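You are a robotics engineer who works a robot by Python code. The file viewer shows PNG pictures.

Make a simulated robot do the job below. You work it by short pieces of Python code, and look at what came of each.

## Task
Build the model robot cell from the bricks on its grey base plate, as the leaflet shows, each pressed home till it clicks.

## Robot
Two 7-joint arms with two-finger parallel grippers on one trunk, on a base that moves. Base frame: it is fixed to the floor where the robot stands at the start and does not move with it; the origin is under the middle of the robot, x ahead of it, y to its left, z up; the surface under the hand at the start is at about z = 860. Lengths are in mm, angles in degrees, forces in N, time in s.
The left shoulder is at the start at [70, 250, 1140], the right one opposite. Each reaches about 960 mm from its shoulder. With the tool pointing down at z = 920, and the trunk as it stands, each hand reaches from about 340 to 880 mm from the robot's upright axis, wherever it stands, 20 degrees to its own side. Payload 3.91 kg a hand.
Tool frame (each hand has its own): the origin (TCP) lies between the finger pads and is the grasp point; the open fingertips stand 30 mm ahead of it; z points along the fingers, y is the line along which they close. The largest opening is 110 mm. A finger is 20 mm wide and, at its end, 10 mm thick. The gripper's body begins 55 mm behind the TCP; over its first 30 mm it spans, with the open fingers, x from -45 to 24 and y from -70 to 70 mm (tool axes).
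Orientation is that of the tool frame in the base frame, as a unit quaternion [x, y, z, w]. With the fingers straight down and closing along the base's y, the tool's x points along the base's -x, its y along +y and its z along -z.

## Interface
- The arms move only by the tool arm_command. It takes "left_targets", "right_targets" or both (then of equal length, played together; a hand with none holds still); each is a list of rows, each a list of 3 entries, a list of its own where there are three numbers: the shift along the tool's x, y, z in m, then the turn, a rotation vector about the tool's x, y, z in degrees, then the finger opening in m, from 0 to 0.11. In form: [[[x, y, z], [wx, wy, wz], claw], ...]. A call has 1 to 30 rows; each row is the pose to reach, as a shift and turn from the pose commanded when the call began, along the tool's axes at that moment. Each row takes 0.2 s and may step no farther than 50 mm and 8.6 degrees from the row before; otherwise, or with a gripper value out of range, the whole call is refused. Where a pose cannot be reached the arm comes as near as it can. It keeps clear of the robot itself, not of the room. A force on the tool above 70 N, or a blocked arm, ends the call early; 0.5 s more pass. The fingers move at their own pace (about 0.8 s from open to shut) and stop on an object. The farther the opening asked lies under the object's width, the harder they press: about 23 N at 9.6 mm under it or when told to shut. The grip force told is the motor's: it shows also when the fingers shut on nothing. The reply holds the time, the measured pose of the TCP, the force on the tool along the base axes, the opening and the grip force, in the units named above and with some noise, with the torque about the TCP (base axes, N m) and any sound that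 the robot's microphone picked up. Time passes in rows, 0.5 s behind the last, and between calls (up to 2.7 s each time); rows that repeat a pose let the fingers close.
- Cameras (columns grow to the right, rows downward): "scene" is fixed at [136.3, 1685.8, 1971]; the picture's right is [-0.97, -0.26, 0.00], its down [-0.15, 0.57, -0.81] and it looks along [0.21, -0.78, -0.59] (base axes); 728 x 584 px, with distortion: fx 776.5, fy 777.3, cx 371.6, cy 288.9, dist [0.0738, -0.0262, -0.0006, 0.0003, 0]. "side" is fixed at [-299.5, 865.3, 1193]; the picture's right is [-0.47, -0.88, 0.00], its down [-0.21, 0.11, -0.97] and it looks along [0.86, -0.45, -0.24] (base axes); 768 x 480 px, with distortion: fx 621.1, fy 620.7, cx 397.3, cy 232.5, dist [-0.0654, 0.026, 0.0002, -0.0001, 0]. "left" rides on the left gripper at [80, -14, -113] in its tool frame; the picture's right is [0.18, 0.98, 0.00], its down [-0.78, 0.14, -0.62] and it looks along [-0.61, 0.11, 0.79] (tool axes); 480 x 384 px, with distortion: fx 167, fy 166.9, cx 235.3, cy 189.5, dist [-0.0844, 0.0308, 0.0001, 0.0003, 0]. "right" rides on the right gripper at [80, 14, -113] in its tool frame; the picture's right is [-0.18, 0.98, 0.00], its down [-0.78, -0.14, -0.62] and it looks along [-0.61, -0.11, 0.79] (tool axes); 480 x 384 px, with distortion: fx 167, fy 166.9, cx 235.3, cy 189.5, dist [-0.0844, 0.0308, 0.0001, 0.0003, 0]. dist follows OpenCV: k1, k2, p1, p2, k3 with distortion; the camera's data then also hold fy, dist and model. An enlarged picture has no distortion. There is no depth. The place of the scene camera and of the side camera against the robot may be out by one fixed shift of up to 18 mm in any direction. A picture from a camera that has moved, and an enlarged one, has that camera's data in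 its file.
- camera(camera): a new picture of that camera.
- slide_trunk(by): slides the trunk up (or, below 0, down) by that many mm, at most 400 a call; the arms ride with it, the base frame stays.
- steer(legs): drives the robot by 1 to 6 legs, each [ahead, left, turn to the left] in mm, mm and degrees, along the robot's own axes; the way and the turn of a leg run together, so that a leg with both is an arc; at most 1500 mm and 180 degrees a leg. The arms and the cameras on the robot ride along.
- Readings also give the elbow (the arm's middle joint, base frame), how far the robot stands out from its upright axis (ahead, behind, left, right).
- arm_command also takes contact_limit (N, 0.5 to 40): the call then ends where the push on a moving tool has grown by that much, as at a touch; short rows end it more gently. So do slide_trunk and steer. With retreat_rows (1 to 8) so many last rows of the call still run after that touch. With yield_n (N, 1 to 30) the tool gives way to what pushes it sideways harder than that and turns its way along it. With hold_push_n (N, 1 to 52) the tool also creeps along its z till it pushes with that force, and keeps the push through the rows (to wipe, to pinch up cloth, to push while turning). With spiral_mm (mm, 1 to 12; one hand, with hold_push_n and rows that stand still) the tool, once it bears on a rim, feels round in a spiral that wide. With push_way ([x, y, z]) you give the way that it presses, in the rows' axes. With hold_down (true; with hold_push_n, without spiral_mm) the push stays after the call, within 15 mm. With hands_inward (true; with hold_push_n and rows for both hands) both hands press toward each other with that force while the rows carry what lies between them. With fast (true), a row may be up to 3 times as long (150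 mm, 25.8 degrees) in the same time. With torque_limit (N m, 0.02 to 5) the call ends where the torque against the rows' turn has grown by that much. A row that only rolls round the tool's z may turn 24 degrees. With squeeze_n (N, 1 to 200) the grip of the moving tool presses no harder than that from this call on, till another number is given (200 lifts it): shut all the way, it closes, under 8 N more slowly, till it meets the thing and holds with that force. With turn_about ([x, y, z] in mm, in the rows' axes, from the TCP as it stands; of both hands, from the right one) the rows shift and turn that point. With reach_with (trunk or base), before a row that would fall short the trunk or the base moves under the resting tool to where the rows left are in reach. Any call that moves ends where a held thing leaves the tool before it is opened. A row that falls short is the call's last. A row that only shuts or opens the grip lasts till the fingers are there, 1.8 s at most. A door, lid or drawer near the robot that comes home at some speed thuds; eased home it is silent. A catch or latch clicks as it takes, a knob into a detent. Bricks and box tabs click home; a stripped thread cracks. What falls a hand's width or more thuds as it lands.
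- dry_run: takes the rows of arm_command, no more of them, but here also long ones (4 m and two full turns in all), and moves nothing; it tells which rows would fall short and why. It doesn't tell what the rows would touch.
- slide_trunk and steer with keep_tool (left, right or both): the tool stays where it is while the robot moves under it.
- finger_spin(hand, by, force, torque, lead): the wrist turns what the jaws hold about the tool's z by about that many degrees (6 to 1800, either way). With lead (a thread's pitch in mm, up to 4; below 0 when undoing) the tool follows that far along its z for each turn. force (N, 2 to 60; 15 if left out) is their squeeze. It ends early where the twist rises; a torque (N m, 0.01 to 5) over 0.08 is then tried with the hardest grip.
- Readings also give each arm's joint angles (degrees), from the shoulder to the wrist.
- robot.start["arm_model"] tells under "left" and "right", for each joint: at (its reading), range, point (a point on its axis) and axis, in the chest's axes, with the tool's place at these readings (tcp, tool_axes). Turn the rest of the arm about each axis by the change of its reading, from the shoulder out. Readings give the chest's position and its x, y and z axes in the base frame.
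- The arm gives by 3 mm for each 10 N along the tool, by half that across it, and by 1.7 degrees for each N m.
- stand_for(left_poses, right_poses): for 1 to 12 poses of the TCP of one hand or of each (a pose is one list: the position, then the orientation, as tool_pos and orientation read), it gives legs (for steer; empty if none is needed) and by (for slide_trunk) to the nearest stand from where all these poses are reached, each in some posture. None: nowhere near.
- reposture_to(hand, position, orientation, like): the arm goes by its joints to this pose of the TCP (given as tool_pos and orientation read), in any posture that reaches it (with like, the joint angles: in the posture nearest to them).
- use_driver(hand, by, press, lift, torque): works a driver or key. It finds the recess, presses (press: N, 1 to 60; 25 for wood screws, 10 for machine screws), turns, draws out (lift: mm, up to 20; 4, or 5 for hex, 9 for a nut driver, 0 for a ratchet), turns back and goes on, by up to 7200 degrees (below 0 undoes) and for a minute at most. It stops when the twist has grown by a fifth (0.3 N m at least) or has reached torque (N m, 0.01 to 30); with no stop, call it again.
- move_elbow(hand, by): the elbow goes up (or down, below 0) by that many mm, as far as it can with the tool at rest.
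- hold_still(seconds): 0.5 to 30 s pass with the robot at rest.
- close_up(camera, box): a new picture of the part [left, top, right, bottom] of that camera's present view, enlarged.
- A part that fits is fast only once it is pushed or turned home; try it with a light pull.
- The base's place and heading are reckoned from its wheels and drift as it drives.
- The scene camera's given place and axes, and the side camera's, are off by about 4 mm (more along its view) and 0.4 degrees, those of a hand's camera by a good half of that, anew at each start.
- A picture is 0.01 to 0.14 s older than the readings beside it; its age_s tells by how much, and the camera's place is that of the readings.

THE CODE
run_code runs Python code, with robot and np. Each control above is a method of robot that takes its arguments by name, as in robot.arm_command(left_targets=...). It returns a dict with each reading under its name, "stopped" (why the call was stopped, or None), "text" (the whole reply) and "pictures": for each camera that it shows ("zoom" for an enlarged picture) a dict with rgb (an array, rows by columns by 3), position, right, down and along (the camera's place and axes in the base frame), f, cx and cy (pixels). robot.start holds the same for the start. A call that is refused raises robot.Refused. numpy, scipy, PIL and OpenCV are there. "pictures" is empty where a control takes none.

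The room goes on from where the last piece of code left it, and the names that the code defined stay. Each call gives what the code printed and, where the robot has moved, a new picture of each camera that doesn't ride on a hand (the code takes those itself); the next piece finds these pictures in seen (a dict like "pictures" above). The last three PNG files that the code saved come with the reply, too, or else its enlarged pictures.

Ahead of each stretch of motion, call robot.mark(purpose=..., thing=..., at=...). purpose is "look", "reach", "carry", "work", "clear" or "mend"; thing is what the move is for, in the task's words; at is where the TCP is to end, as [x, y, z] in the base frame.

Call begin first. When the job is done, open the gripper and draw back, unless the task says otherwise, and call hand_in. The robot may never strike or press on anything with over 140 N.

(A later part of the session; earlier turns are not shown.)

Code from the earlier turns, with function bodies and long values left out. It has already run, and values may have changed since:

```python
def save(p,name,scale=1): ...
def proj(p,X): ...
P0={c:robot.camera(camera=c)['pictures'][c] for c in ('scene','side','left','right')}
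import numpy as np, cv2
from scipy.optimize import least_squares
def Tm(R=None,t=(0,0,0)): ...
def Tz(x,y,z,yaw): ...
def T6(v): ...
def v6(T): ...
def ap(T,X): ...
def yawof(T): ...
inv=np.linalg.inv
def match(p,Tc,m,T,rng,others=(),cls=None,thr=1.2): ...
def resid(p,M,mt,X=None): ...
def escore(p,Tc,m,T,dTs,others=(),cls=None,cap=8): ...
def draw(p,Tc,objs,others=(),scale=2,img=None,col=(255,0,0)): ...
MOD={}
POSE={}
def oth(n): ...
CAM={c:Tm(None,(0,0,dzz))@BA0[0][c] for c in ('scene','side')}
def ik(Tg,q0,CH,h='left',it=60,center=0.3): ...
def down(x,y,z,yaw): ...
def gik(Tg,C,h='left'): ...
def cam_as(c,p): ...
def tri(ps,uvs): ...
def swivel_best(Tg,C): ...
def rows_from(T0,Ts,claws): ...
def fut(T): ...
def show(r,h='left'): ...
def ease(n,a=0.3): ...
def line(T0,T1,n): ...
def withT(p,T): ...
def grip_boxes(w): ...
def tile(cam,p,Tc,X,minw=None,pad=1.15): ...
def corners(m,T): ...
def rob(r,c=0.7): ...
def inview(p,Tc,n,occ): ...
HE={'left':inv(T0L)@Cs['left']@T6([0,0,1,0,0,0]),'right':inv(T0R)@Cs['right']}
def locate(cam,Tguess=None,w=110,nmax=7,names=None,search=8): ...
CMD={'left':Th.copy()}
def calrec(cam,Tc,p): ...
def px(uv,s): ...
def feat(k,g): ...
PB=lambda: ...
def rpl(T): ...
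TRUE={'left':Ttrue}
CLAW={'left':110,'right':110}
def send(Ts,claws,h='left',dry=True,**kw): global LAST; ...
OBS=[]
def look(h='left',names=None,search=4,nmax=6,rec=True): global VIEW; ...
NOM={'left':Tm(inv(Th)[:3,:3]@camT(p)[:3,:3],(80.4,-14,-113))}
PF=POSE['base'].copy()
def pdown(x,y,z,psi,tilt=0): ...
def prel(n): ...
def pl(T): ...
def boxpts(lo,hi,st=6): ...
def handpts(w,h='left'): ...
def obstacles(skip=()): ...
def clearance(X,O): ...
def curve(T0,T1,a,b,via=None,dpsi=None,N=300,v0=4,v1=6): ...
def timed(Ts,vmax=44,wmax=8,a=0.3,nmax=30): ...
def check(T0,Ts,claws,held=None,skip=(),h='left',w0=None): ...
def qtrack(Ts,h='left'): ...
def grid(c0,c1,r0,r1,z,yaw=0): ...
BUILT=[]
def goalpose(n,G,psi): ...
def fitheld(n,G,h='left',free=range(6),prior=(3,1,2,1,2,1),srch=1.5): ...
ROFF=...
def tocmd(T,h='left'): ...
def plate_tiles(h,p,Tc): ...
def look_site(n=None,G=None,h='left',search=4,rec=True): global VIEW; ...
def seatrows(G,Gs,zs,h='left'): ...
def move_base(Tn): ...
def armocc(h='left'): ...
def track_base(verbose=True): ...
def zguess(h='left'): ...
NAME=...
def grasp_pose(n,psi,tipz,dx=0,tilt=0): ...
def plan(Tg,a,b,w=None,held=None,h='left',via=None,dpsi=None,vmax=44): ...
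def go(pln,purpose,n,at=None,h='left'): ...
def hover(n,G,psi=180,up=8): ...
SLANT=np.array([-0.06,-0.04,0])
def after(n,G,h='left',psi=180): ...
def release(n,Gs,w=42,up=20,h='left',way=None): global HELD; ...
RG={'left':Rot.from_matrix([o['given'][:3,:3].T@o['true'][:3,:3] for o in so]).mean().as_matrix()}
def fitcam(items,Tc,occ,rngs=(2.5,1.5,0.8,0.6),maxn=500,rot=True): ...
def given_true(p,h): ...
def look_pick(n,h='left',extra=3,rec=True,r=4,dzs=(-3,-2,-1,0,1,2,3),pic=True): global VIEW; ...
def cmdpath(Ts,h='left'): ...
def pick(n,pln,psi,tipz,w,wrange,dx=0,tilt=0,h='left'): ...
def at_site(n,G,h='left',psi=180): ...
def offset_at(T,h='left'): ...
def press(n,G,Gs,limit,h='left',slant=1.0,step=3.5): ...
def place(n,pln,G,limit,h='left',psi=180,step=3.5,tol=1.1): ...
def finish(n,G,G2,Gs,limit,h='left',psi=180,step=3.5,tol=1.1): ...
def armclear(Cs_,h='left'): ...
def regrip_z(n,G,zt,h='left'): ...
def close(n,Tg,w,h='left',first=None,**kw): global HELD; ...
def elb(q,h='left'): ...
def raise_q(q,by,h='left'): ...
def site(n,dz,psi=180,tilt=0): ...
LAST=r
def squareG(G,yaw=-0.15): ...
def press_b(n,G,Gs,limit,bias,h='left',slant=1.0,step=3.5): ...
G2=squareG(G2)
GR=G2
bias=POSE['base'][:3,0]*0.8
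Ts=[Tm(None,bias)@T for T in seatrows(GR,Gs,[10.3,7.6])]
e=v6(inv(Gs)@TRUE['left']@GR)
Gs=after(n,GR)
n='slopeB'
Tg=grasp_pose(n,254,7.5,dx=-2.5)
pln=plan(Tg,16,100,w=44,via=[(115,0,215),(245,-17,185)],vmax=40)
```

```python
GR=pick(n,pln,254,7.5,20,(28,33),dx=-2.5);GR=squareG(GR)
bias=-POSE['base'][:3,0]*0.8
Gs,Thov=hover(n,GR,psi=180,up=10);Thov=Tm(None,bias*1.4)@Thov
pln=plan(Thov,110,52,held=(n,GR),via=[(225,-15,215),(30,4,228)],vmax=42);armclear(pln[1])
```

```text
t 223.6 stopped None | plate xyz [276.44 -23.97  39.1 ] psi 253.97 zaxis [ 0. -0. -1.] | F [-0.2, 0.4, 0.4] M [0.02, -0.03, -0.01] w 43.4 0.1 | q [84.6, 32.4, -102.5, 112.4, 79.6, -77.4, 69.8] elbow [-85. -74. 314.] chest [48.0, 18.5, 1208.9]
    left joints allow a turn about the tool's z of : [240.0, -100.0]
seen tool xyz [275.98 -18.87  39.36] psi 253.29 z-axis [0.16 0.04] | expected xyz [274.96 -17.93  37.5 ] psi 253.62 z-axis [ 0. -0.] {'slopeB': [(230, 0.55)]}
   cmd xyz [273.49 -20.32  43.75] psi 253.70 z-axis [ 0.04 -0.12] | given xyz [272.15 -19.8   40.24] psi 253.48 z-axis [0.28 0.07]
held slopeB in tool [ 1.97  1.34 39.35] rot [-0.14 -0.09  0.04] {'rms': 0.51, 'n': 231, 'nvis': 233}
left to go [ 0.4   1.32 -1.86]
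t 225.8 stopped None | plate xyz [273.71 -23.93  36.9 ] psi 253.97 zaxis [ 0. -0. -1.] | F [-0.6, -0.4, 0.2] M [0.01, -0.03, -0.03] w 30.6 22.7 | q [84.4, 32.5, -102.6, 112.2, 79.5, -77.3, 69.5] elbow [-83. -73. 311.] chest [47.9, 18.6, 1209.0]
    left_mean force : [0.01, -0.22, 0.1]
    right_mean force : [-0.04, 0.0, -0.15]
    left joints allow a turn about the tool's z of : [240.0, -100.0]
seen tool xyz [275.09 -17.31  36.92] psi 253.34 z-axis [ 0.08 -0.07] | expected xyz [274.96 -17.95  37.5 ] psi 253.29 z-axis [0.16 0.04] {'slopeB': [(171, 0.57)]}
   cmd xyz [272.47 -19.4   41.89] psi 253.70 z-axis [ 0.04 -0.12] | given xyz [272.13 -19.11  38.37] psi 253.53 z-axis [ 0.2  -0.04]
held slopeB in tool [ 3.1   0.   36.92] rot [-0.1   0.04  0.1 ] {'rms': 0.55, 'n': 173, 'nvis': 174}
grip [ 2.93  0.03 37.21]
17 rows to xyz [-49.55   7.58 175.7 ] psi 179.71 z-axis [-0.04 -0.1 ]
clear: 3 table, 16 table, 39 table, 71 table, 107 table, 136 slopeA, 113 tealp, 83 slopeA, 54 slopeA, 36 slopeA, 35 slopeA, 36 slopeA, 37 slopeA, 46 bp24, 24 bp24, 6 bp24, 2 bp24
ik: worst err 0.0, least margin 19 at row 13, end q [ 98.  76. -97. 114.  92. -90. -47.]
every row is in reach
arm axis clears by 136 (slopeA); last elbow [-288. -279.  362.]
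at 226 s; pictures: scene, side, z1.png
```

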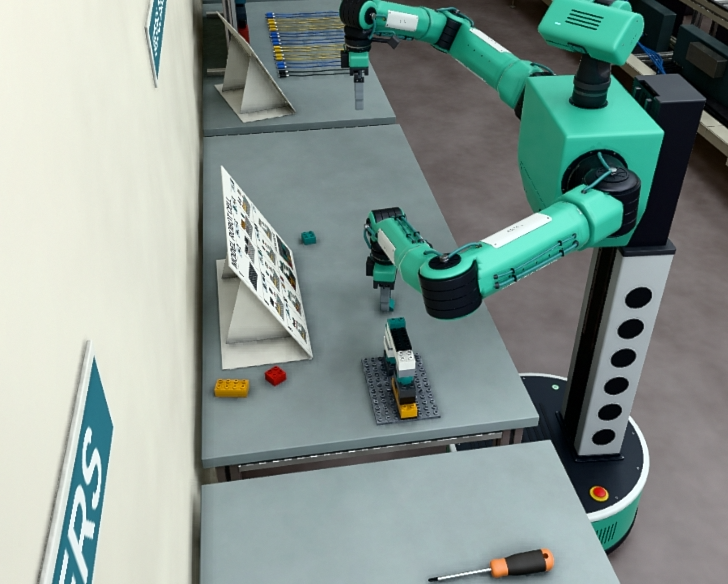

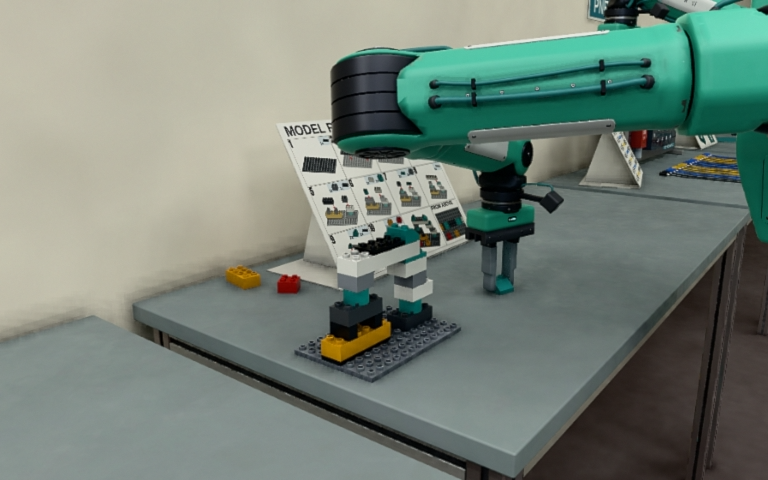

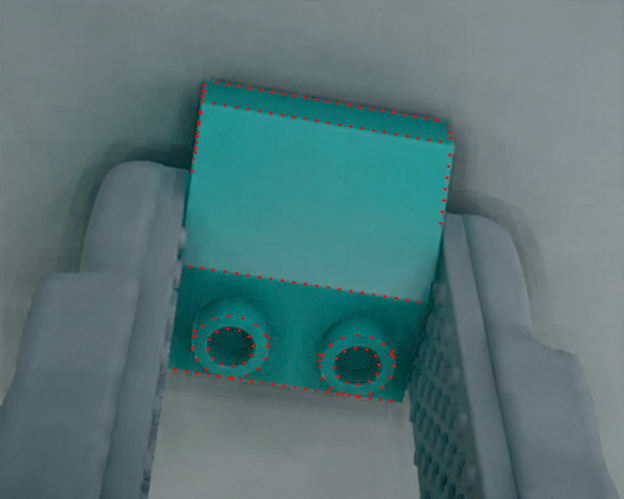

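```python
go(pln,'carry',n,Gs@inv(GR));Gs,G2=at_site(n,GR)
print('offset',(PF[:3,:3].T@(TRUE['left'][:3,3]-CMD['left'][:3,3])).round(2))
for o in OBS[-14:]:
    P=inv(PF)@o['true'];print(P[:3,3].round(0),round(yawof(P)%360),(PF[:3,:3].T@(o['true'][:3,3]-o['cmd'][:3,3])).round(2))
```

```text
t 230.4 stopped None | plate xyz [-49.38  -2.29 174.6 ] psi 180.27 zaxis [-0. -0. -1.] | F [0.1, 0.7, 0.8] M [-0.02, -0.02, 0.01] w 30.6 23.2 | q [92.5, 76.0, -91.3, 114.6, 91.0, -90.8, -46.9] elbow [-284. -290.  364.] chest [47.6, 19.0, 1214.7]
    left joints allow a turn about the tool's z of : [120.0, -210.0]
base plate [-3.42  7.19 -0.    0.    0.   -0.43] {'rms': 0.44, 'n': 1813, 'nvis': 1952}
seen tool xyz [-49.47   8.89 173.56] psi 179.66 z-axis [ 0.17 -0.15] | expected xyz [-49.55   7.58 175.7 ] psi 179.71 z-axis [-0.04 -0.1 ] {'base': [(400, 0.39), (400, 0.38), (393, 0.38), (325, 0.37)], 'white28': [(78, 0.27)]}
   cmd xyz [-50.75   4.25 180.09] psi 179.80 z-axis [-0.14 -0.17] | given xyz [-52.06   5.29 175.47] psi 179.81 z-axis [ 0.09 -0.28]
held slopeB in tool [ 2.78  0.05 37.21] rot [-0.1   0.04  0.15] {'rms': 0.59, 'n': 171, 'nvis': 173}
brick in seat frame (hand cam) [ 0.74 -1.3   7.85  0.05  0.21  0.23]
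side cam sees too little
offset [ 1.28  4.64 -6.53]
[-49.   5. 133.] 179 [ 0.82  4.21 -5.36]
[403.  39.  36.] 251 [ 2.25  2.81 -7.04]
[ 61.   2. 150.] 179 [ 0.43  2.61 -6.42]
[ 62.   4. 146.] 179 [ 0.46  3.23 -5.9 ]
[ 62.   4. 158.] 179 [ 0.71  3.87 -6.49]
[478.  71.  52.] 271 [ 2.24  3.64 -5.26]
[ -2.   6. 167.] 180 [ 0.53  4.27 -7.1 ]
[ -47. -167.   38.] 186 [-1.56  3.89 -6.56]
[ -1.   6. 175.] 180 [ 0.32  4.34 -6.57]
[ 69. 140.  37.] 158 [ 0.33  3.54 -6.98]
[ 45.   5. 178.] 179 [ 0.77  2.23 -5.87]
[ 44.   8. 172.] 179 [ 0.66  3.79 -6.25]
[276. -19.  39.] 253 [ 2.5   1.45 -4.39]
[-49.   9. 174.] 180 [ 1.28  4.64 -6.53]
at 230 s; pictures: scene, side, z1.png
```

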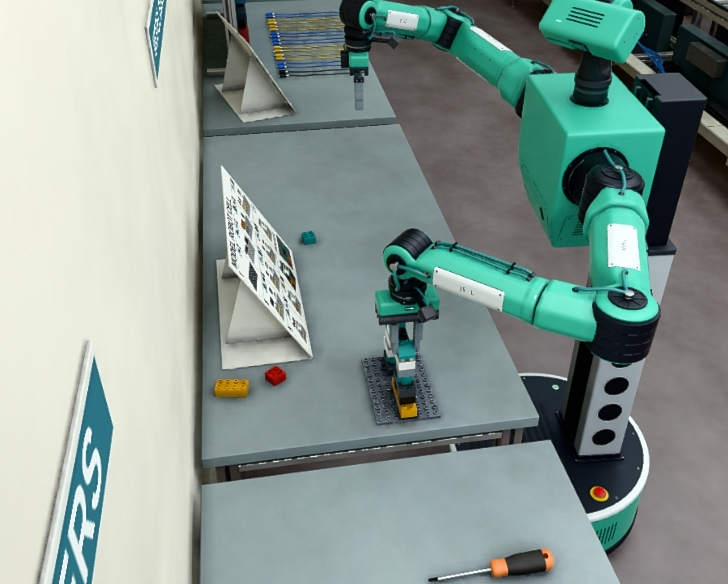

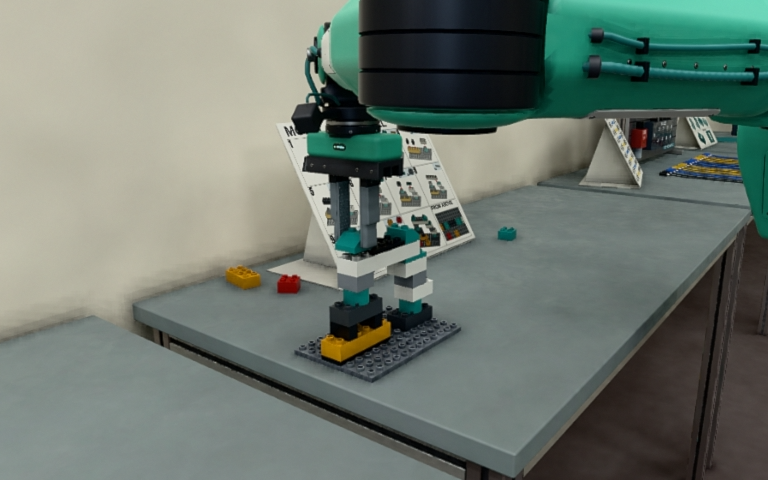

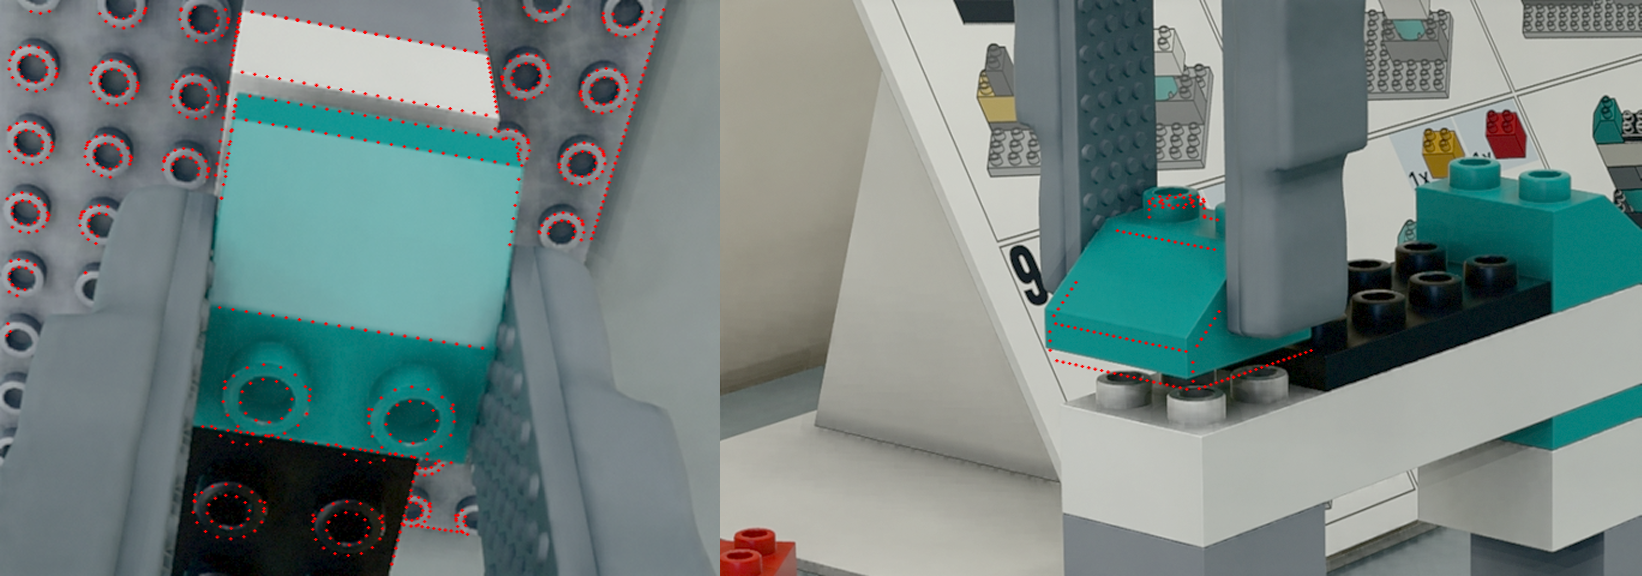

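```python
def twocam(n,Gs,dz0=0,h='left'):
    Tc,p,_=VIEW;Tt=TRUE[h];occ=[(b,Tt) for b in grip_boxes(LAST[h+'_grip_width']+1.6)]
    z=tile(h,p,Tc,corners(MOD[n],POSE[n]),pad=1.2);zs=tile('side',P0['side'],CAM['side'],corners(MOD[n],POSE[n]),pad=1.5);so=oth(n)+armocc(h)
    ry=Tc[:3,3]-POSE[n][:3,3];ry/=ry[2];dzs=np.arange(-3,4.1,0.25)
    sc=escore(zs,CAM['side'],MOD[n],POSE[n],[Tm(None,ry*d)@POSE[n] for d in dzs],so);dz=dzs[np.nanargmax(sc)];print('along the ray',dz)
    T=Tm(None,ry*dz)@POSE[n]
    for rg in(1.0,0.7,0.5):
        m1=match(z,Tc,MOD[n],T,min(rg,0.6),occ);m2=match(zs,CAM['side'],MOD[n],T,rg,so)
        mk=lambda x:T@T6([x[0],x[1],x[2],0,0,x[3]])
        s=least_squares(lambda x:rob(np.r_[resid(z,inv(Tc)@mk(x),m1),resid(zs,inv(CAM['side'])@mk(x),m2)]),np.zeros(4));T=mk(s.x)
    print('   two cameras',v6(inv(Gs)@T).round(2),len(m1['X']),len(m2['X']),round(float(np.sqrt(np.mean(s.fun**2))),2));POSE[n]=T
    a=draw(z,Tc,[(MOD[k],POSE[k]) for k in [n,'base']+BUILT],others=occ,scale=1.5)
    b=draw(zs,CAM['side'],[(MOD[n],POSE[n])],so,scale=1.2);save(np.hstack([a,b[:a.shape[0]]]),'z1.png')
    return inv(Tt)@T
G2=twocam(n,Gs);print(G2[:3,3])
```

```text
along the ray 2.5
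   two cameras [ 2.21 -1.12 10.19  0.05  0.21 -0.1 ] 174 122 0.72
[ 4.24 -0.14 34.86]
at 230 s; pictures: z1.png
```

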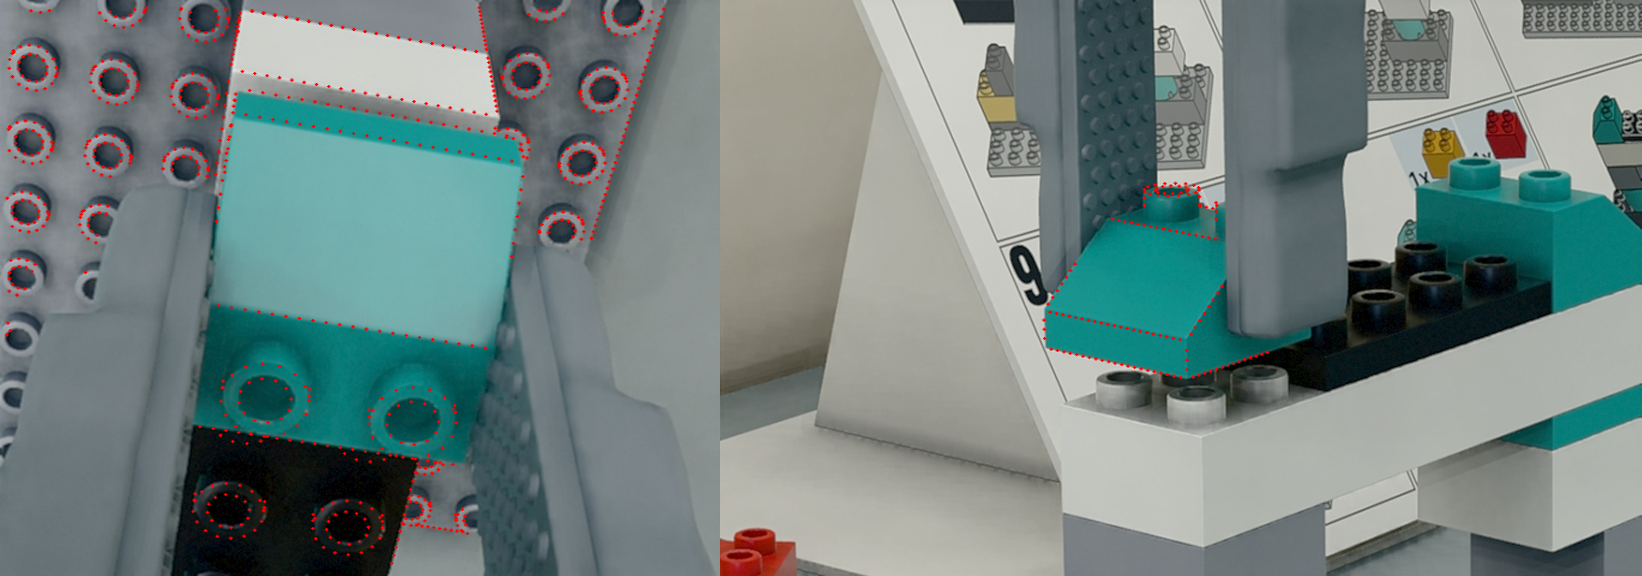

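```python
G2=squareG(G2);G2[0,3]-=0.25;GR=G2
r=press_b(n,GR,Gs,21,bias*0.8);Gs=after(n,GR)
```

```text
t 233.1 stopped stopped in row 11 (left hand): the force on the tool changed by as much as was asked; the commanded pose now lies on the row's line, as far along as the tool got | plate xyz [-47.94  -2.82 166.4 ] psi 180.27 zaxis [ 0.    0.01 -1.  ] | F [1.4, 0.2, 3.3] M [-0.02, 0.05, 0.05] w 30.6 23.0 | q [91.0, 76.2, -91.2, 115.0, 89.8, -89.4, -46.6] elbow [-285. -291.  358.] chest [47.5, 18.5, 1214.6]
    left joints allow a turn about the tool's z of : [120.0, -210.0]
    heard : click
    stopped in row 11 (left hand) : the force on the tool changed by as much as was asked; the commanded pose now lies on the row's line, as far along as the tool got
base plate [-4.39  8.15 -0.    0.    0.   -0.44] {'rms': 0.44, 'n': 1816, 'nvis': 1963}
brick in seat frame (side cam) [-0.   -0.    0.01  0.22 -0.55  0.  ] {'rms': 0.59, 'n': 130, 'nvis': 138}
seen tool xyz [-48.51   8.62 163.49] psi 179.63 z-axis [0.17 0.27] | expected xyz [-47.6    7.75 162.77] psi 179.66 z-axis [ 0.17 -0.15] {'base': [(400, 0.38), (400, 0.4), (355, 0.39), (254, 0.37)], 'white28': [(86, 0.34)]}
   cmd xyz [-48.88   3.11 169.9 ] psi 179.80 z-axis [-0.14 -0.17] | given xyz [-51.67   5.49 166.2 ] psi 179.87 z-axis [0.17 0.24]
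tool over its seat place [-0.13 -0.07  0.13]
at 233 s; pictures: scene, side, z2.png
```

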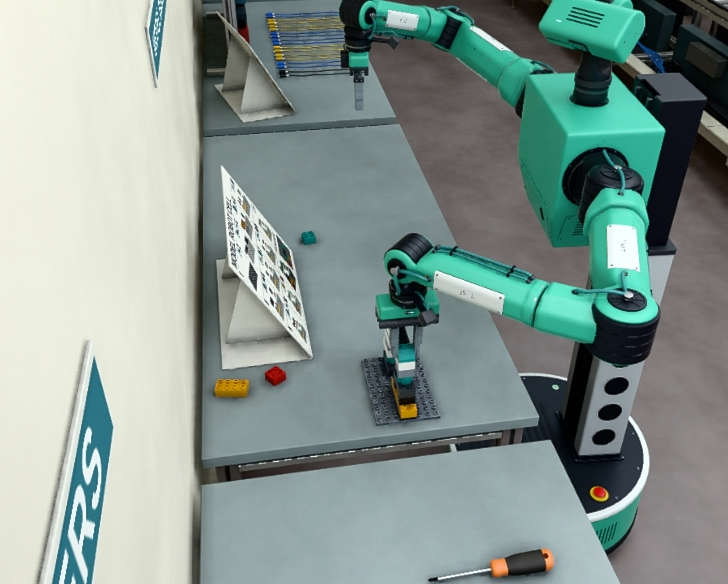

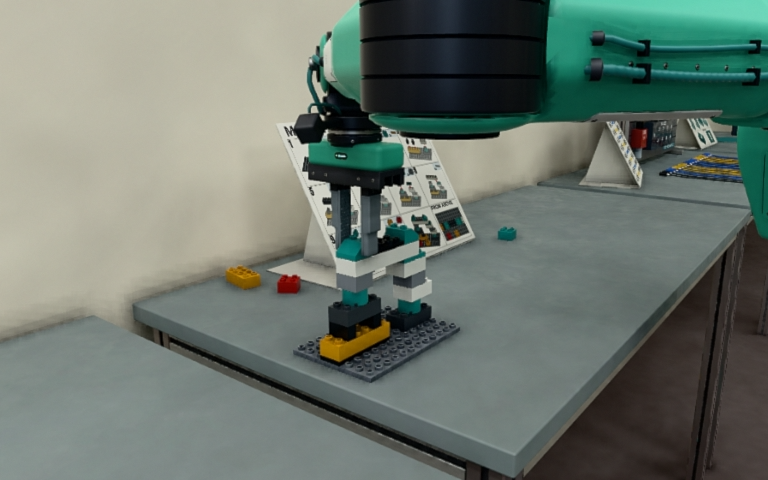

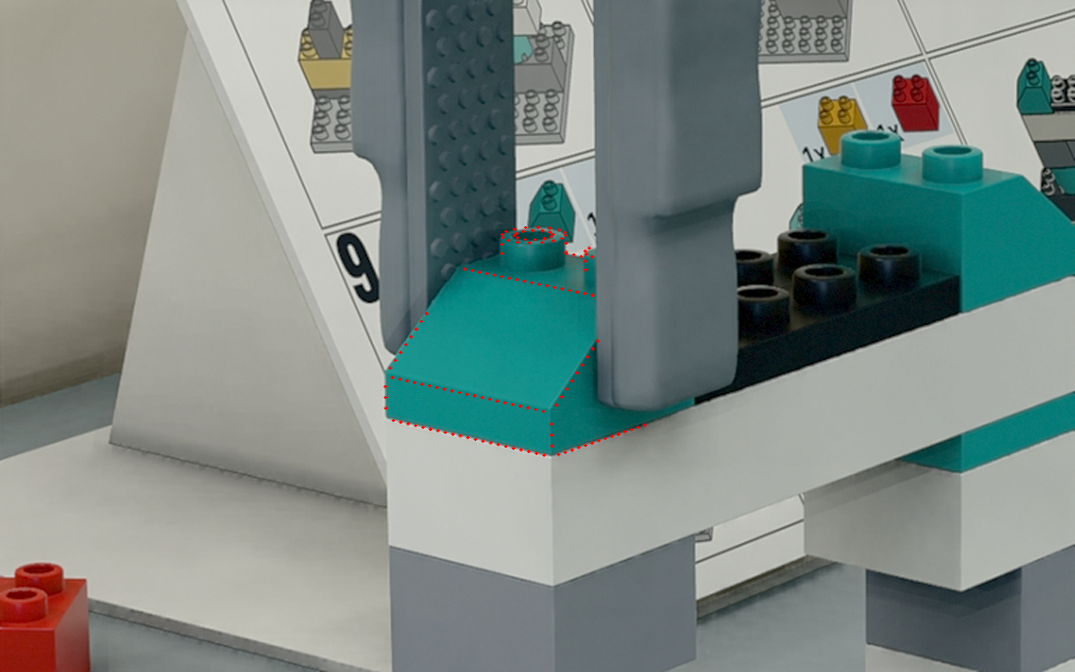

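```python
release(n,Gs,w=44,up=26)
pr=robot.camera(camera='right')['pictures']['right']
from PIL import Image
Image.fromarray(pr['rgb']).resize((960,768),Image.LANCZOS).save('r0.png')
print(HE,NOM,RG,ROFF,sep='\n')
```

```text
t 234.8 stopped None | plate xyz [-47.27  -3.74 190.5 ] psi 180.28 zaxis [-0.   -0.01 -1.  ] | F [0.9, 0.2, 0.2] M [0.02, 0.02, -0.01] w 44.7 0.0 | q [92.8, 76.0, -89.3, 114.8, 92.0, -93.0, -46.5] elbow [-283. -290.  365.] chest [47.5, 18.9, 1214.7]
    left joints allow a turn about the tool's z of : [120.0, -210.0]
base plate [-4.63  7.48 -0.    0.    0.   -0.34] {'rms': 0.45, 'n': 1812, 'nvis': 1950}
seen tool xyz [-48.64   7.15 188.69] psi 179.70 z-axis [ 0.07 -0.16] | expected xyz [-47.6    7.75 189.61] psi 179.63 z-axis [0.17 0.27] {'base': [(400, 0.4), (400, 0.43), (400, 0.37), (400, 0.37)], 'white28': [(184, 0.38)], 'bp24': [(288, 0.64)], 'slopeB': [(230, 0.65)]}
   cmd xyz [-48.88   3.11 196.14] psi 179.80 z-axis [-0.14 -0.17] | given xyz [-51.87   2.82 191.04] psi 179.88 z-axis [ 0.07 -0.29]
offset now [ 0.24  4.04 -7.45] at hover [ 1.28  4.64 -6.53]
slopeB let go, in seat frame [-0.   -0.    0.32  0.65 -0.49 -0.  ] {'rms': 0.46, 'n': 186, 'nvis': 210}
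{'left': array([[   0.18,   -0.78,   -0.6 ,   85.49],
       [   0.98,    0.14,    0.11,  -14.61],
       [  -0.  ,   -0.61,    0.79, -118.64],
       [   0.  ,    0.  ,    0.  ,    1.  ]]), 'right': array([[  -0.18,   -0.78,   -0.6 ,   76.75],
       [   0.98,   -0.14,   -0.11,   15.23],
       [   0.  ,   -0.61,    0.79, -107.29],
       [   0.  ,    0.  ,    0.  ,    1.  ]])}
{'left': array([[   0.18,   -0.78,   -0.6 ,   80.4 ],
       [   0.98,    0.14,    0.11,  -14.  ],
       [  -0.  ,   -0.61,    0.79, -113.  ],
       [   0.  ,    0.  ,    0.  ,    1.  ]])}
{'left': array([[ 1., -0.,  0.],
       [ 0.,  1.,  0.],
       [-0., -0.,  1.]])}
{'left': array([[ 1., -0., -0.],
       [ 0.,  1.,  0.],
       [ 0., -0.,  1.]])}
at 235 s; pictures: scene, side, z2.png, r0.png
```

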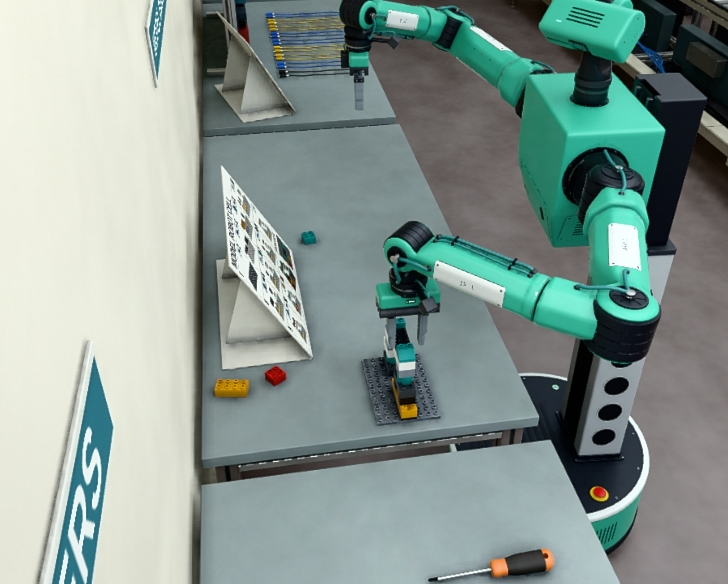

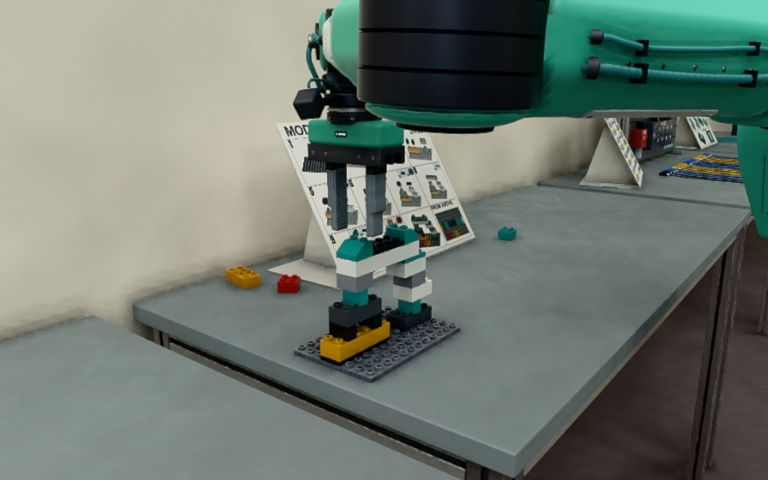

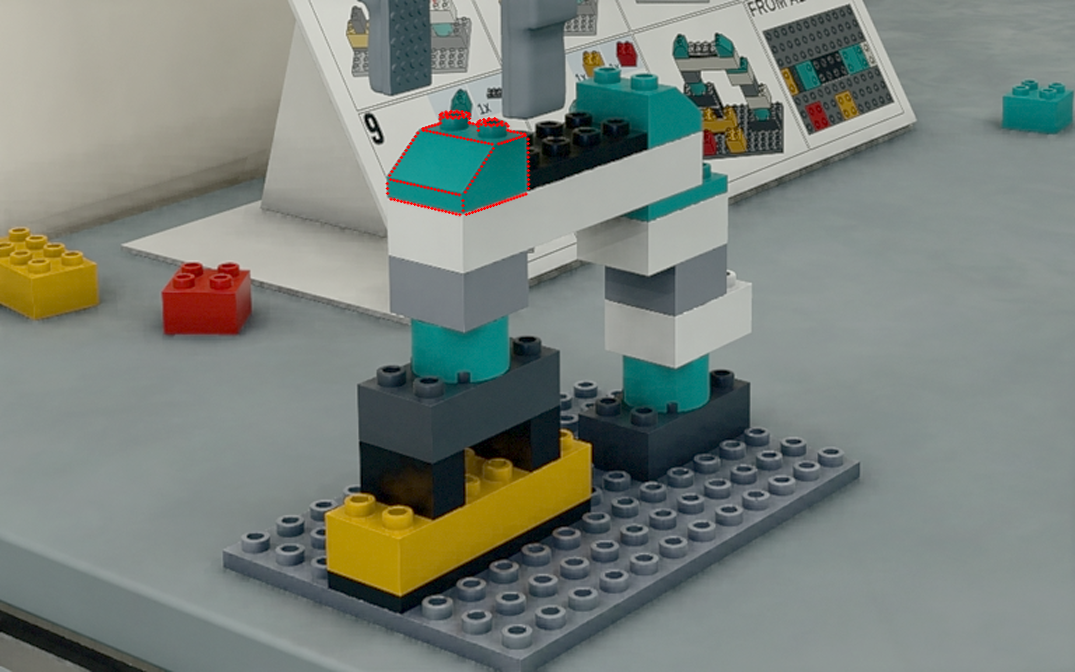

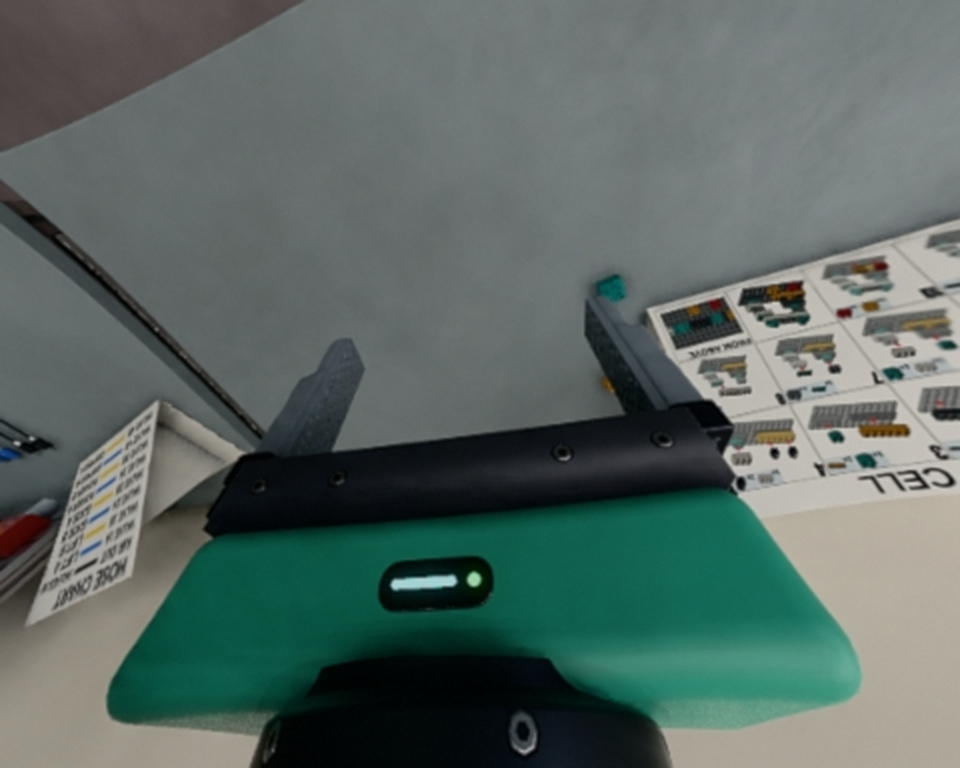

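```python
n='red'
x,y,yw=prel(n);k=round((214-yw)/90)*90;POSE[n]=POSE[n]@Tz(0,0,0,k);print(prel(n))
for tilt in (15,18,21):
    Tg=grasp_pose(n,214,9.5,dx=-2,tilt=tilt);G=inv(Tg)@POSE[n]
    Gs_=goalpose(n,G,270);Ts_=Gs_@inv(G)
    O=[o for o in obstacles([n]) if o[0] not in('base','table')]
    X=handpts(44);Xb=X[X[:,2]<-54]
    print(tilt,'pick',clearance(ap(Tg,X),O),'site',clearance(ap(Ts_,X),O),'body',clearance(ap(Ts_,Xb),O),'stated body',clearance(ap(Ts_,boxpts((-45,-70,-85),(24,70,-55),4)),O),pl(Ts_))
TILT=19
Tg=grasp_pose(n,214,9.5,dx=-2,tilt=TILT)
pln=plan(Tg,16,70,w=44,via=[(-40,75,215),(25,215,175)],vmax=40);armclear(pln[1])
```

```text
(np.float64(67.7605169034214), np.float64(256.82895166576975), np.float64(-145.72179693955536))
15 pick (np.float64(19.12059555764523), 'leaflet') site (np.float64(11.579966146833907), 'white28') body (np.float64(11.579966146833907), 'white28') stated body (np.float64(8.732956650706182), 'greyA') xyz [-68.95 -45.9   44.88] psi 269.66 z-axis [ 0.09 14.83]
18 pick (np.float64(22.73982808387194), 'yel24') site (np.float64(17.068088226713098), 'white28') body (np.float64(17.068088226713098), 'white28') stated body (np.float64(13.66890128858854), 'greyA') xyz [-68.96 -47.41  44.43] psi 269.66 z-axis [ 0.11 17.71]
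21 pick (np.float64(22.813450195622835), 'yel24') site (np.float64(20.864195735027874), 'yel26') body (np.float64(22.592203963974793), 'white28') stated body (np.float64(18.650156518976427), 'greyA') xyz [-68.97 -48.89  43.91] psi 269.66 z-axis [ 0.12 20.53]
13 rows to xyz [ 61.34 252.45  37.87] psi 214.28 z-axis [15.41 10.51]
clear: 12 slopeB, 19 slopeB, 25 slopeB, 30 slopeB, 57 slopeB, 89 bp24, 105 leaflet, 72 leaflet, 41 leaflet, 26 leaflet, 13 red, 6 red, 6 red
ik: worst err 0.0, least margin 21 at row 1, end q [ 77.  44. -88.  69.  93. -63. -29.]
every row is in reach
arm axis clears by 111 (slopeB); last elbow [-155. -112.  293.]
at 235 s; pictures: scene, side
```

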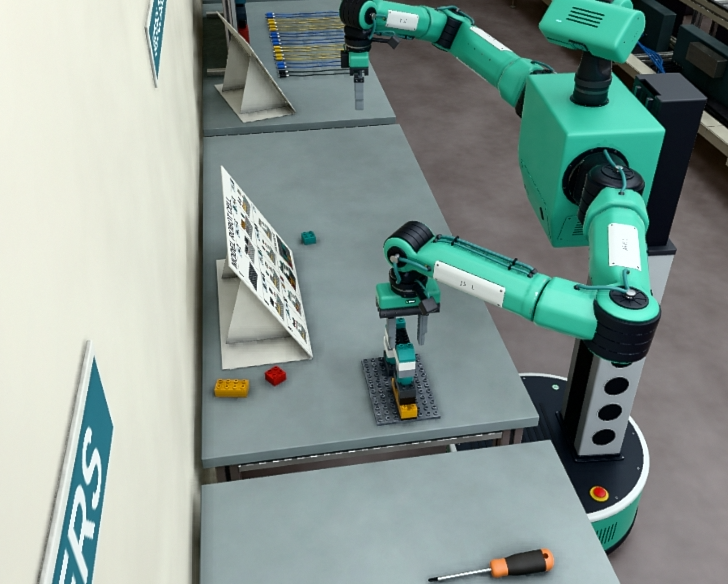

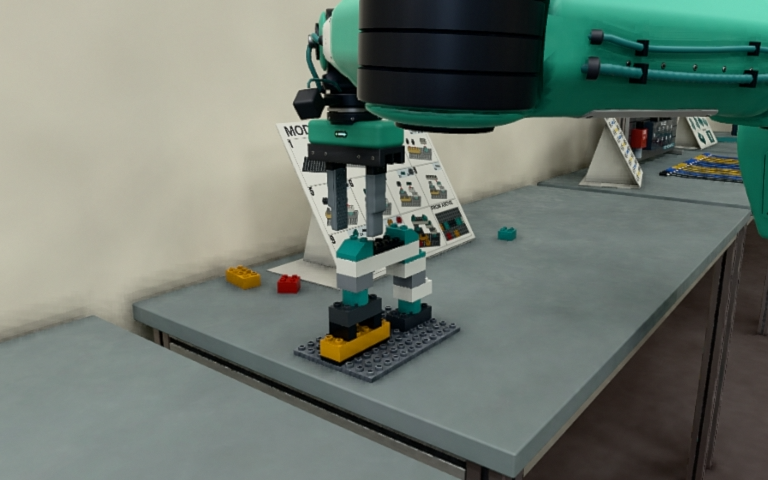

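```python
pln=plan(Tg,16,70,w=44,via=[(-42,75,215),(18,212,172)],vmax=36)
go(pln,'reach',n);G=look_pick(n)
Tg=grasp_pose(n,214,9.5,-2,TILT);d=Tg[:3,3]-TRUE['left'][:3,3];print('left to go',d.round(2),pl(Tg))
```

```text
14 rows to xyz [ 61.34 252.45  37.87] psi 214.28 z-axis [15.41 10.51]
clear: 11 slopeB, 18 slopeB, 25 slopeB, 27 slopeB, 46 slopeB, 77 bp24, 104 slopeB, 96 leaflet, 63 leaflet, 36 leaflet, 27 leaflet, 10 red, 6 red, 6 red
ik: worst err 0.0, least margin 21 at row 1, end q [ 77.  44. -88.  69.  93. -63. -29.]
every row is in reach
t 238.0 stopped None | plate xyz [ 60.37 245.24  37.8 ] psi 214.57 zaxis [ 0.27  0.18 -0.95] | F [0.8, 0.0, -1.4] M [0.01, -0.02, -0.05] w 44.7 0.0 | q [77.6, 44.0, -89.5, 68.8, 93.7, -62.2, -28.9] elbow [-151. -119.  292.] chest [48.6, 19.0, 1215.0]
    left joints allow a turn about the tool's z of : [140.0, -200.0]
seen tool xyz [ 61.4  253.66  37.48] psi 213.96 z-axis [15.44 10.56] | expected xyz [ 61.34 252.45  37.87] psi 214.28 z-axis [15.41 10.51] {'red': [(249, 0.55)]}
   cmd xyz [ 58.82 248.2   44.4 ] psi 214.37 z-axis [15.38 10.39] | given xyz [ 57.88 250.05  39.44] psi 214.16 z-axis [15.54 10.51]
held red in tool [ 5.6  -1.04 37.72] rot [  0.04 -19.06   0.27] {'rms': 0.56, 'n': 249, 'nvis': 253}
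left to go [-1.15 -0.46  0.38] xyz [ 61.33 252.42  37.87] psi 214.26 z-axis [15.42 10.5 ]
at 238 s; pictures: scene, side, z1.png
```

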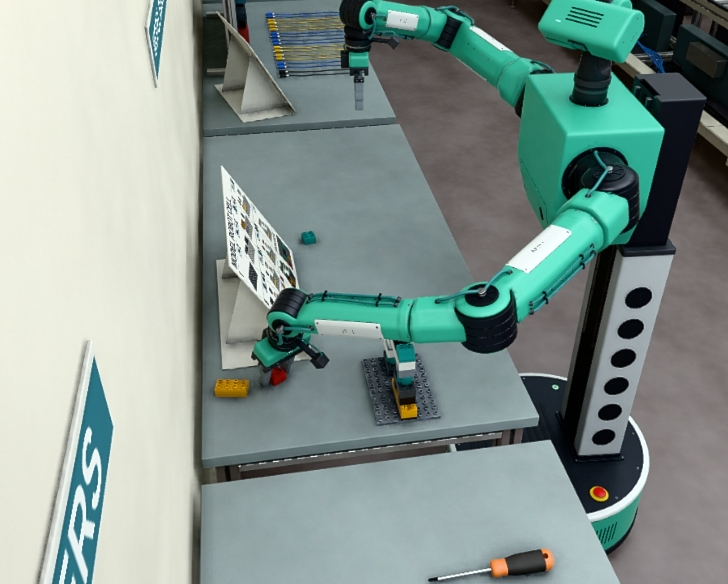

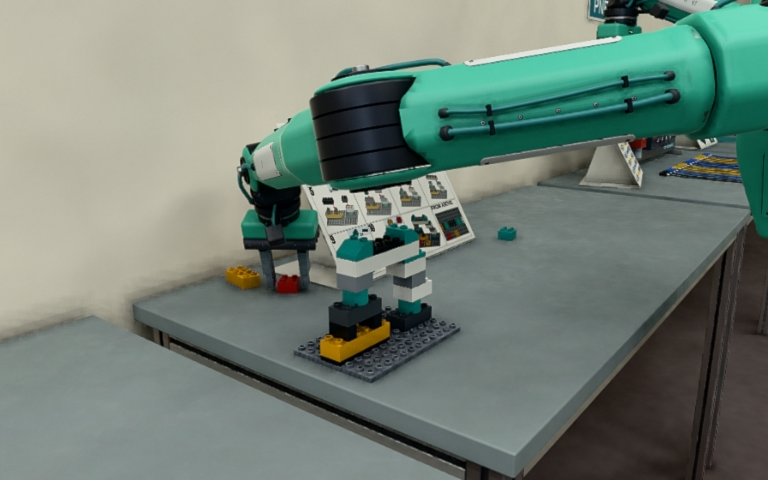

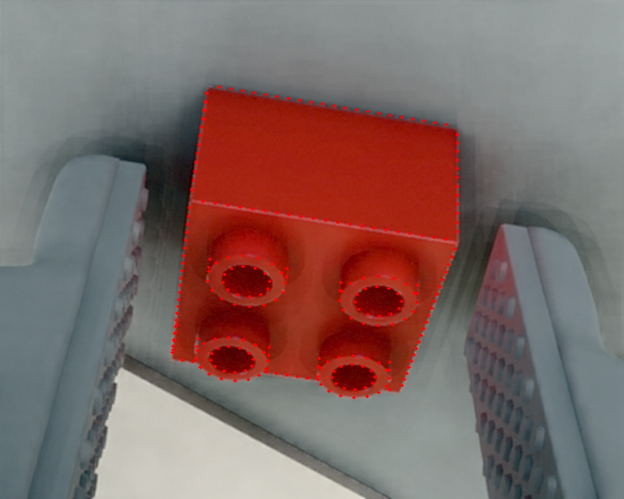

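```python
def fingerdraw(zs,Tc,T,w,img):
    for s in(-1,1):
        for yy in (s*(w/2+1.1),s*(w/2+11)):
            X=ap(T,np.array([[-9.7,yy,0],[-9.7,yy,30],[9.7,yy,30],[9.7,yy,0]]));uv=proj(withT(zs,Tc),X)*img.shape[1]/zs['rgb'].shape[1]
            cv2.polylines(img,[np.round(uv*16).astype(np.int32)],False,(255,255,0),1,cv2.LINE_AA,4)
    return img
zs=tile('side',P0['side'],CAM['side'],corners(MOD[n],POSE[n]),pad=1.5)
im=np.ascontiguousarray(draw(zs,CAM['side'],[(MOD[n],POSE[n])],[],scale=1.6))
save(fingerdraw(zs,CAM['side'],TRUE['left'],LAST['left_grip_width'],im),'z2.png')
```

```text
at 238 s; pictures: z2.png
```

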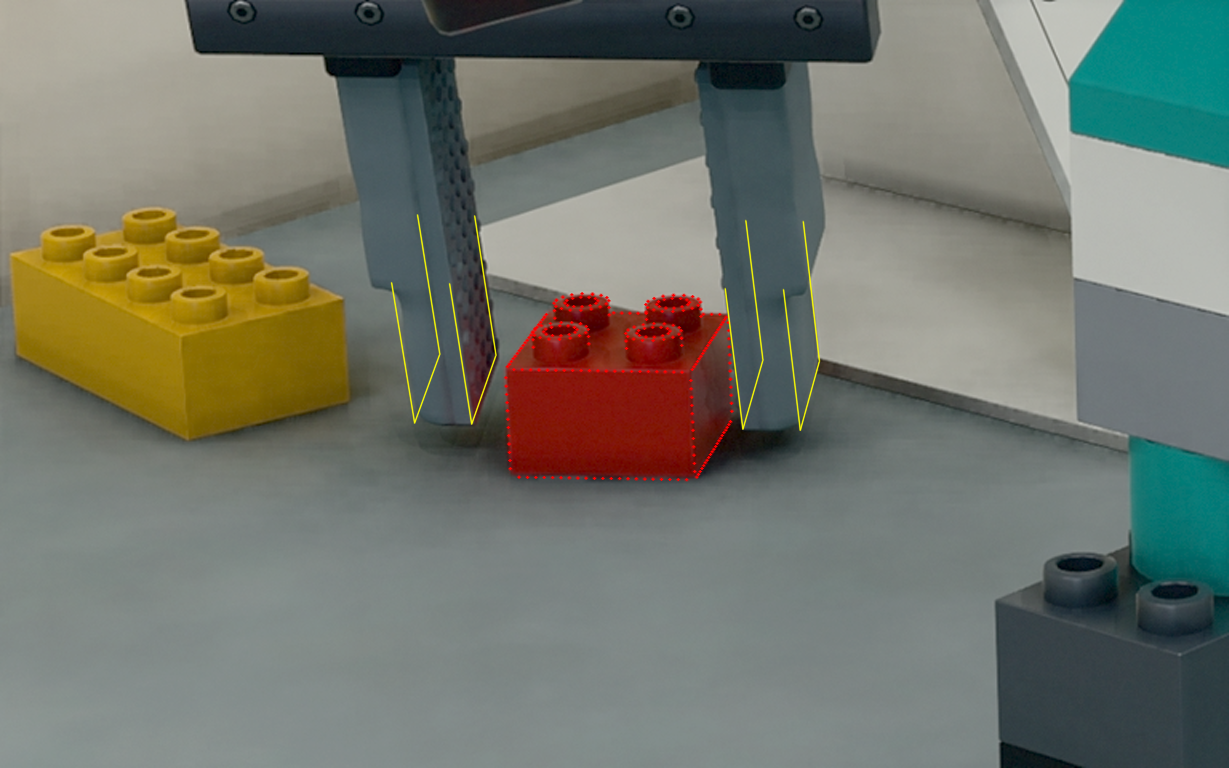

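```python
Tg=grasp_pose(n,214,10,-2,TILT);GR=close(n,Tg,20,first=[40.5,35])
assert 28<LAST['left_grip_width']<33
Gs,Thov=hover(n,GR,psi=270,up=9)
pln=plan(Thov,60,40,held=(n,GR),via=[(10,205,170),(-85,70,245),(-100,-60,225),(-76,-72,140)],vmax=42);armclear(pln[1])
```

```text
t 239.3 stopped None | plate xyz [ 60.9  242.57  40.1 ] psi 214.62 zaxis [ 0.27  0.18 -0.95] | F [-0.4, -0.1, 0.6] M [0.02, -0.03, 0.01] w 30.4 22.6 | q [77.6, 44.3, -89.5, 69.3, 93.6, -62.3, -28.6] elbow [-151. -121.  290.] chest [48.6, 19.0, 1215.0]
    left_mean force : [0.03, -0.01, 0.16]
    right_mean force : [0.18, -0.09, -0.05]
    left joints allow a turn about the tool's z of : [140.0, -200.0]
seen tool xyz [ 61.19 252.45  38.48] psi 213.92 z-axis [15.42 10.41] | expected xyz [ 61.33 252.42  38.37] psi 213.96 z-axis [15.44 10.56] {'red': [(210, 0.6)]}
   cmd xyz [ 58.76 246.96  45.28] psi 214.37 z-axis [15.38 10.39] | given xyz [ 57.1  247.48  40.52] psi 214.12 z-axis [15.52 10.36]
held red in tool [ 5.05 -0.1  38.95] rot [ -0.03 -18.95   0.19] {'rms': 0.58, 'n': 208, 'nvis': 215}
grip [ 5.1  -0.11 38.87]
19 rows to xyz [-69.08 -47.94  53.82] psi 269.47 z-axis [ 0.14 18.61]
clear: 3 table, 15 table, 32 leaflet, 36 leaflet, 53 leaflet, 80 leaflet, 89 slopeB, 97 slopeB, 70 slopeB, 49 slopeB, 42 slopeB, 37 slopeB, 26 slopeB, 27 slopeB, 33 greyA, 22 darkA, 17 darkA, 11 base, 4 base
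ik: worst err 0.0, least margin 10 at row 14, end q [ 76.  90. -97. 129.  61. -61.  52.]
every row is in reach
arm axis clears by 117 (slopeB); last elbow [-312. -372.  351.]
at 239 s; pictures: scene, side, z1.png
```

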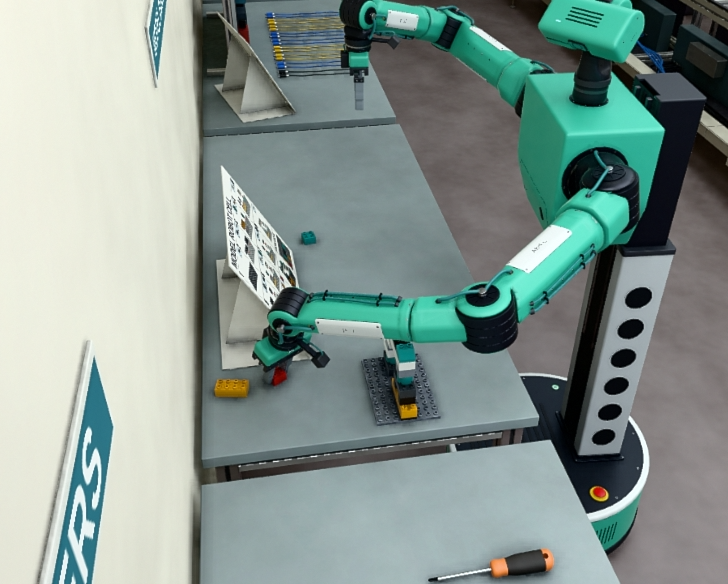

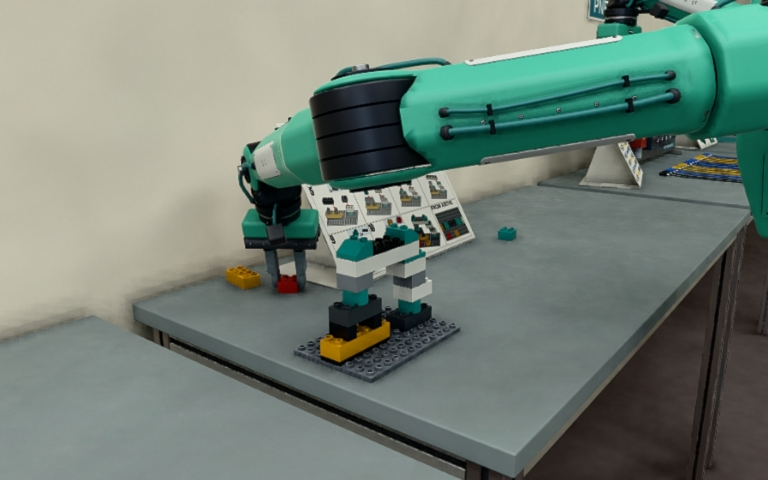

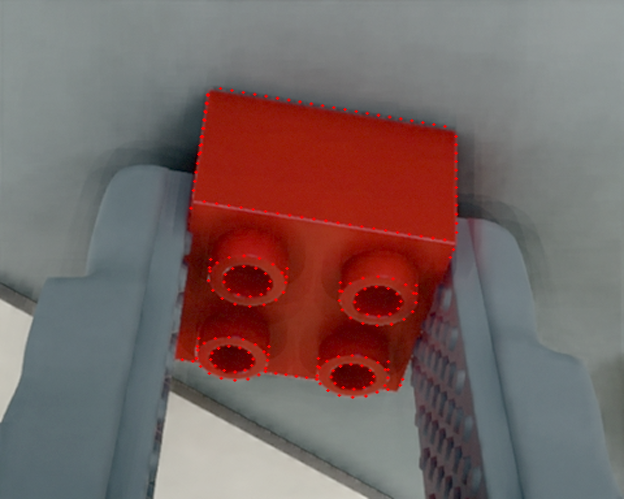

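```python
pln=plan(Thov,60,36,held=(n,GR),via=[(10,205,170),(-88,70,245),(-104,-68,228),(-78,-82,138)],vmax=38)
go(pln,'carry',n,Gs@inv(GR));Gs,G2=at_site(n,GR,psi=270)
print('offset',(PF[:3,:3].T@(TRUE['left'][:3,3]-CMD['left'][:3,3])).round(2))
```

```text
21 rows to xyz [-69.08 -47.94  53.82] psi 269.47 z-axis [ 0.14 18.61]
clear: 3 table, 13 table, 30 leaflet, 34 leaflet, 45 leaflet, 66 leaflet, 87 slopeB, 93 slopeB, 90 slopeB, 65 slopeB, 47 slopeB, 43 slopeB, 40 slopeB, 33 slopeB, 32 slopeB, 42 slopeB, 36 darkA, 23 darkA, 17 yel26, 10 base, 4 base
ik: worst err 0.0, least margin 9 at row 15, end q [ 76.  90. -97. 129.  61. -61.  52.]
every row is in reach
t 243.8 stopped None | plate xyz [-66.2  -58.69  55.2 ] psi 269.75 zaxis [ 0.    0.32 -0.95] | F [0.2, 0.4, -1.0] M [-0.03, 0.02, -0.01] w 30.4 23.2 | q [77.8, 89.3, -99.9, 129.0, 59.9, -60.5, 52.2] elbow [-307. -381.  349.] chest [45.6, 19.6, 1214.9]
    left joints allow a turn about the tool's z of : [220.0, -120.0]
base plate [-4.59  7.49 -0.    0.    0.   -0.33] {'rms': 0.48, 'n': 1320, 'nvis': 1472}
seen tool xyz [-69.28 -47.54  53.97] psi 269.24 z-axis [ 0.26 18.63] | expected xyz [-69.08 -47.94  53.82] psi 269.47 z-axis [ 0.14 18.61] {'base': [(400, 0.44), (56, 0.35), (400, 0.42), (400, 0.38)]}
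   cmd xyz [-70.33 -52.23  60.74] psi 269.55 z-axis [ 0.21 18.51] | given xyz [-71.3  -51.51  56.51] psi 269.30 z-axis [ 0.41 18.71]
held red in tool [ 5.07 -0.02 38.89] rot [ -0.1  -18.95   0.41] {'rms': 0.57, 'n': 211, 'nvis': 214}
brick in seat frame (hand cam) [-0.46 -0.29  9.15  0.04  0.03 -0.05]
   two cameras [-0.14 -0.21  9.46  0.04  0.03 -0.19] 211 121 0.66
offset [ 1.04  4.69 -6.77]
at 244 s; pictures: scene, side, z1.png
```

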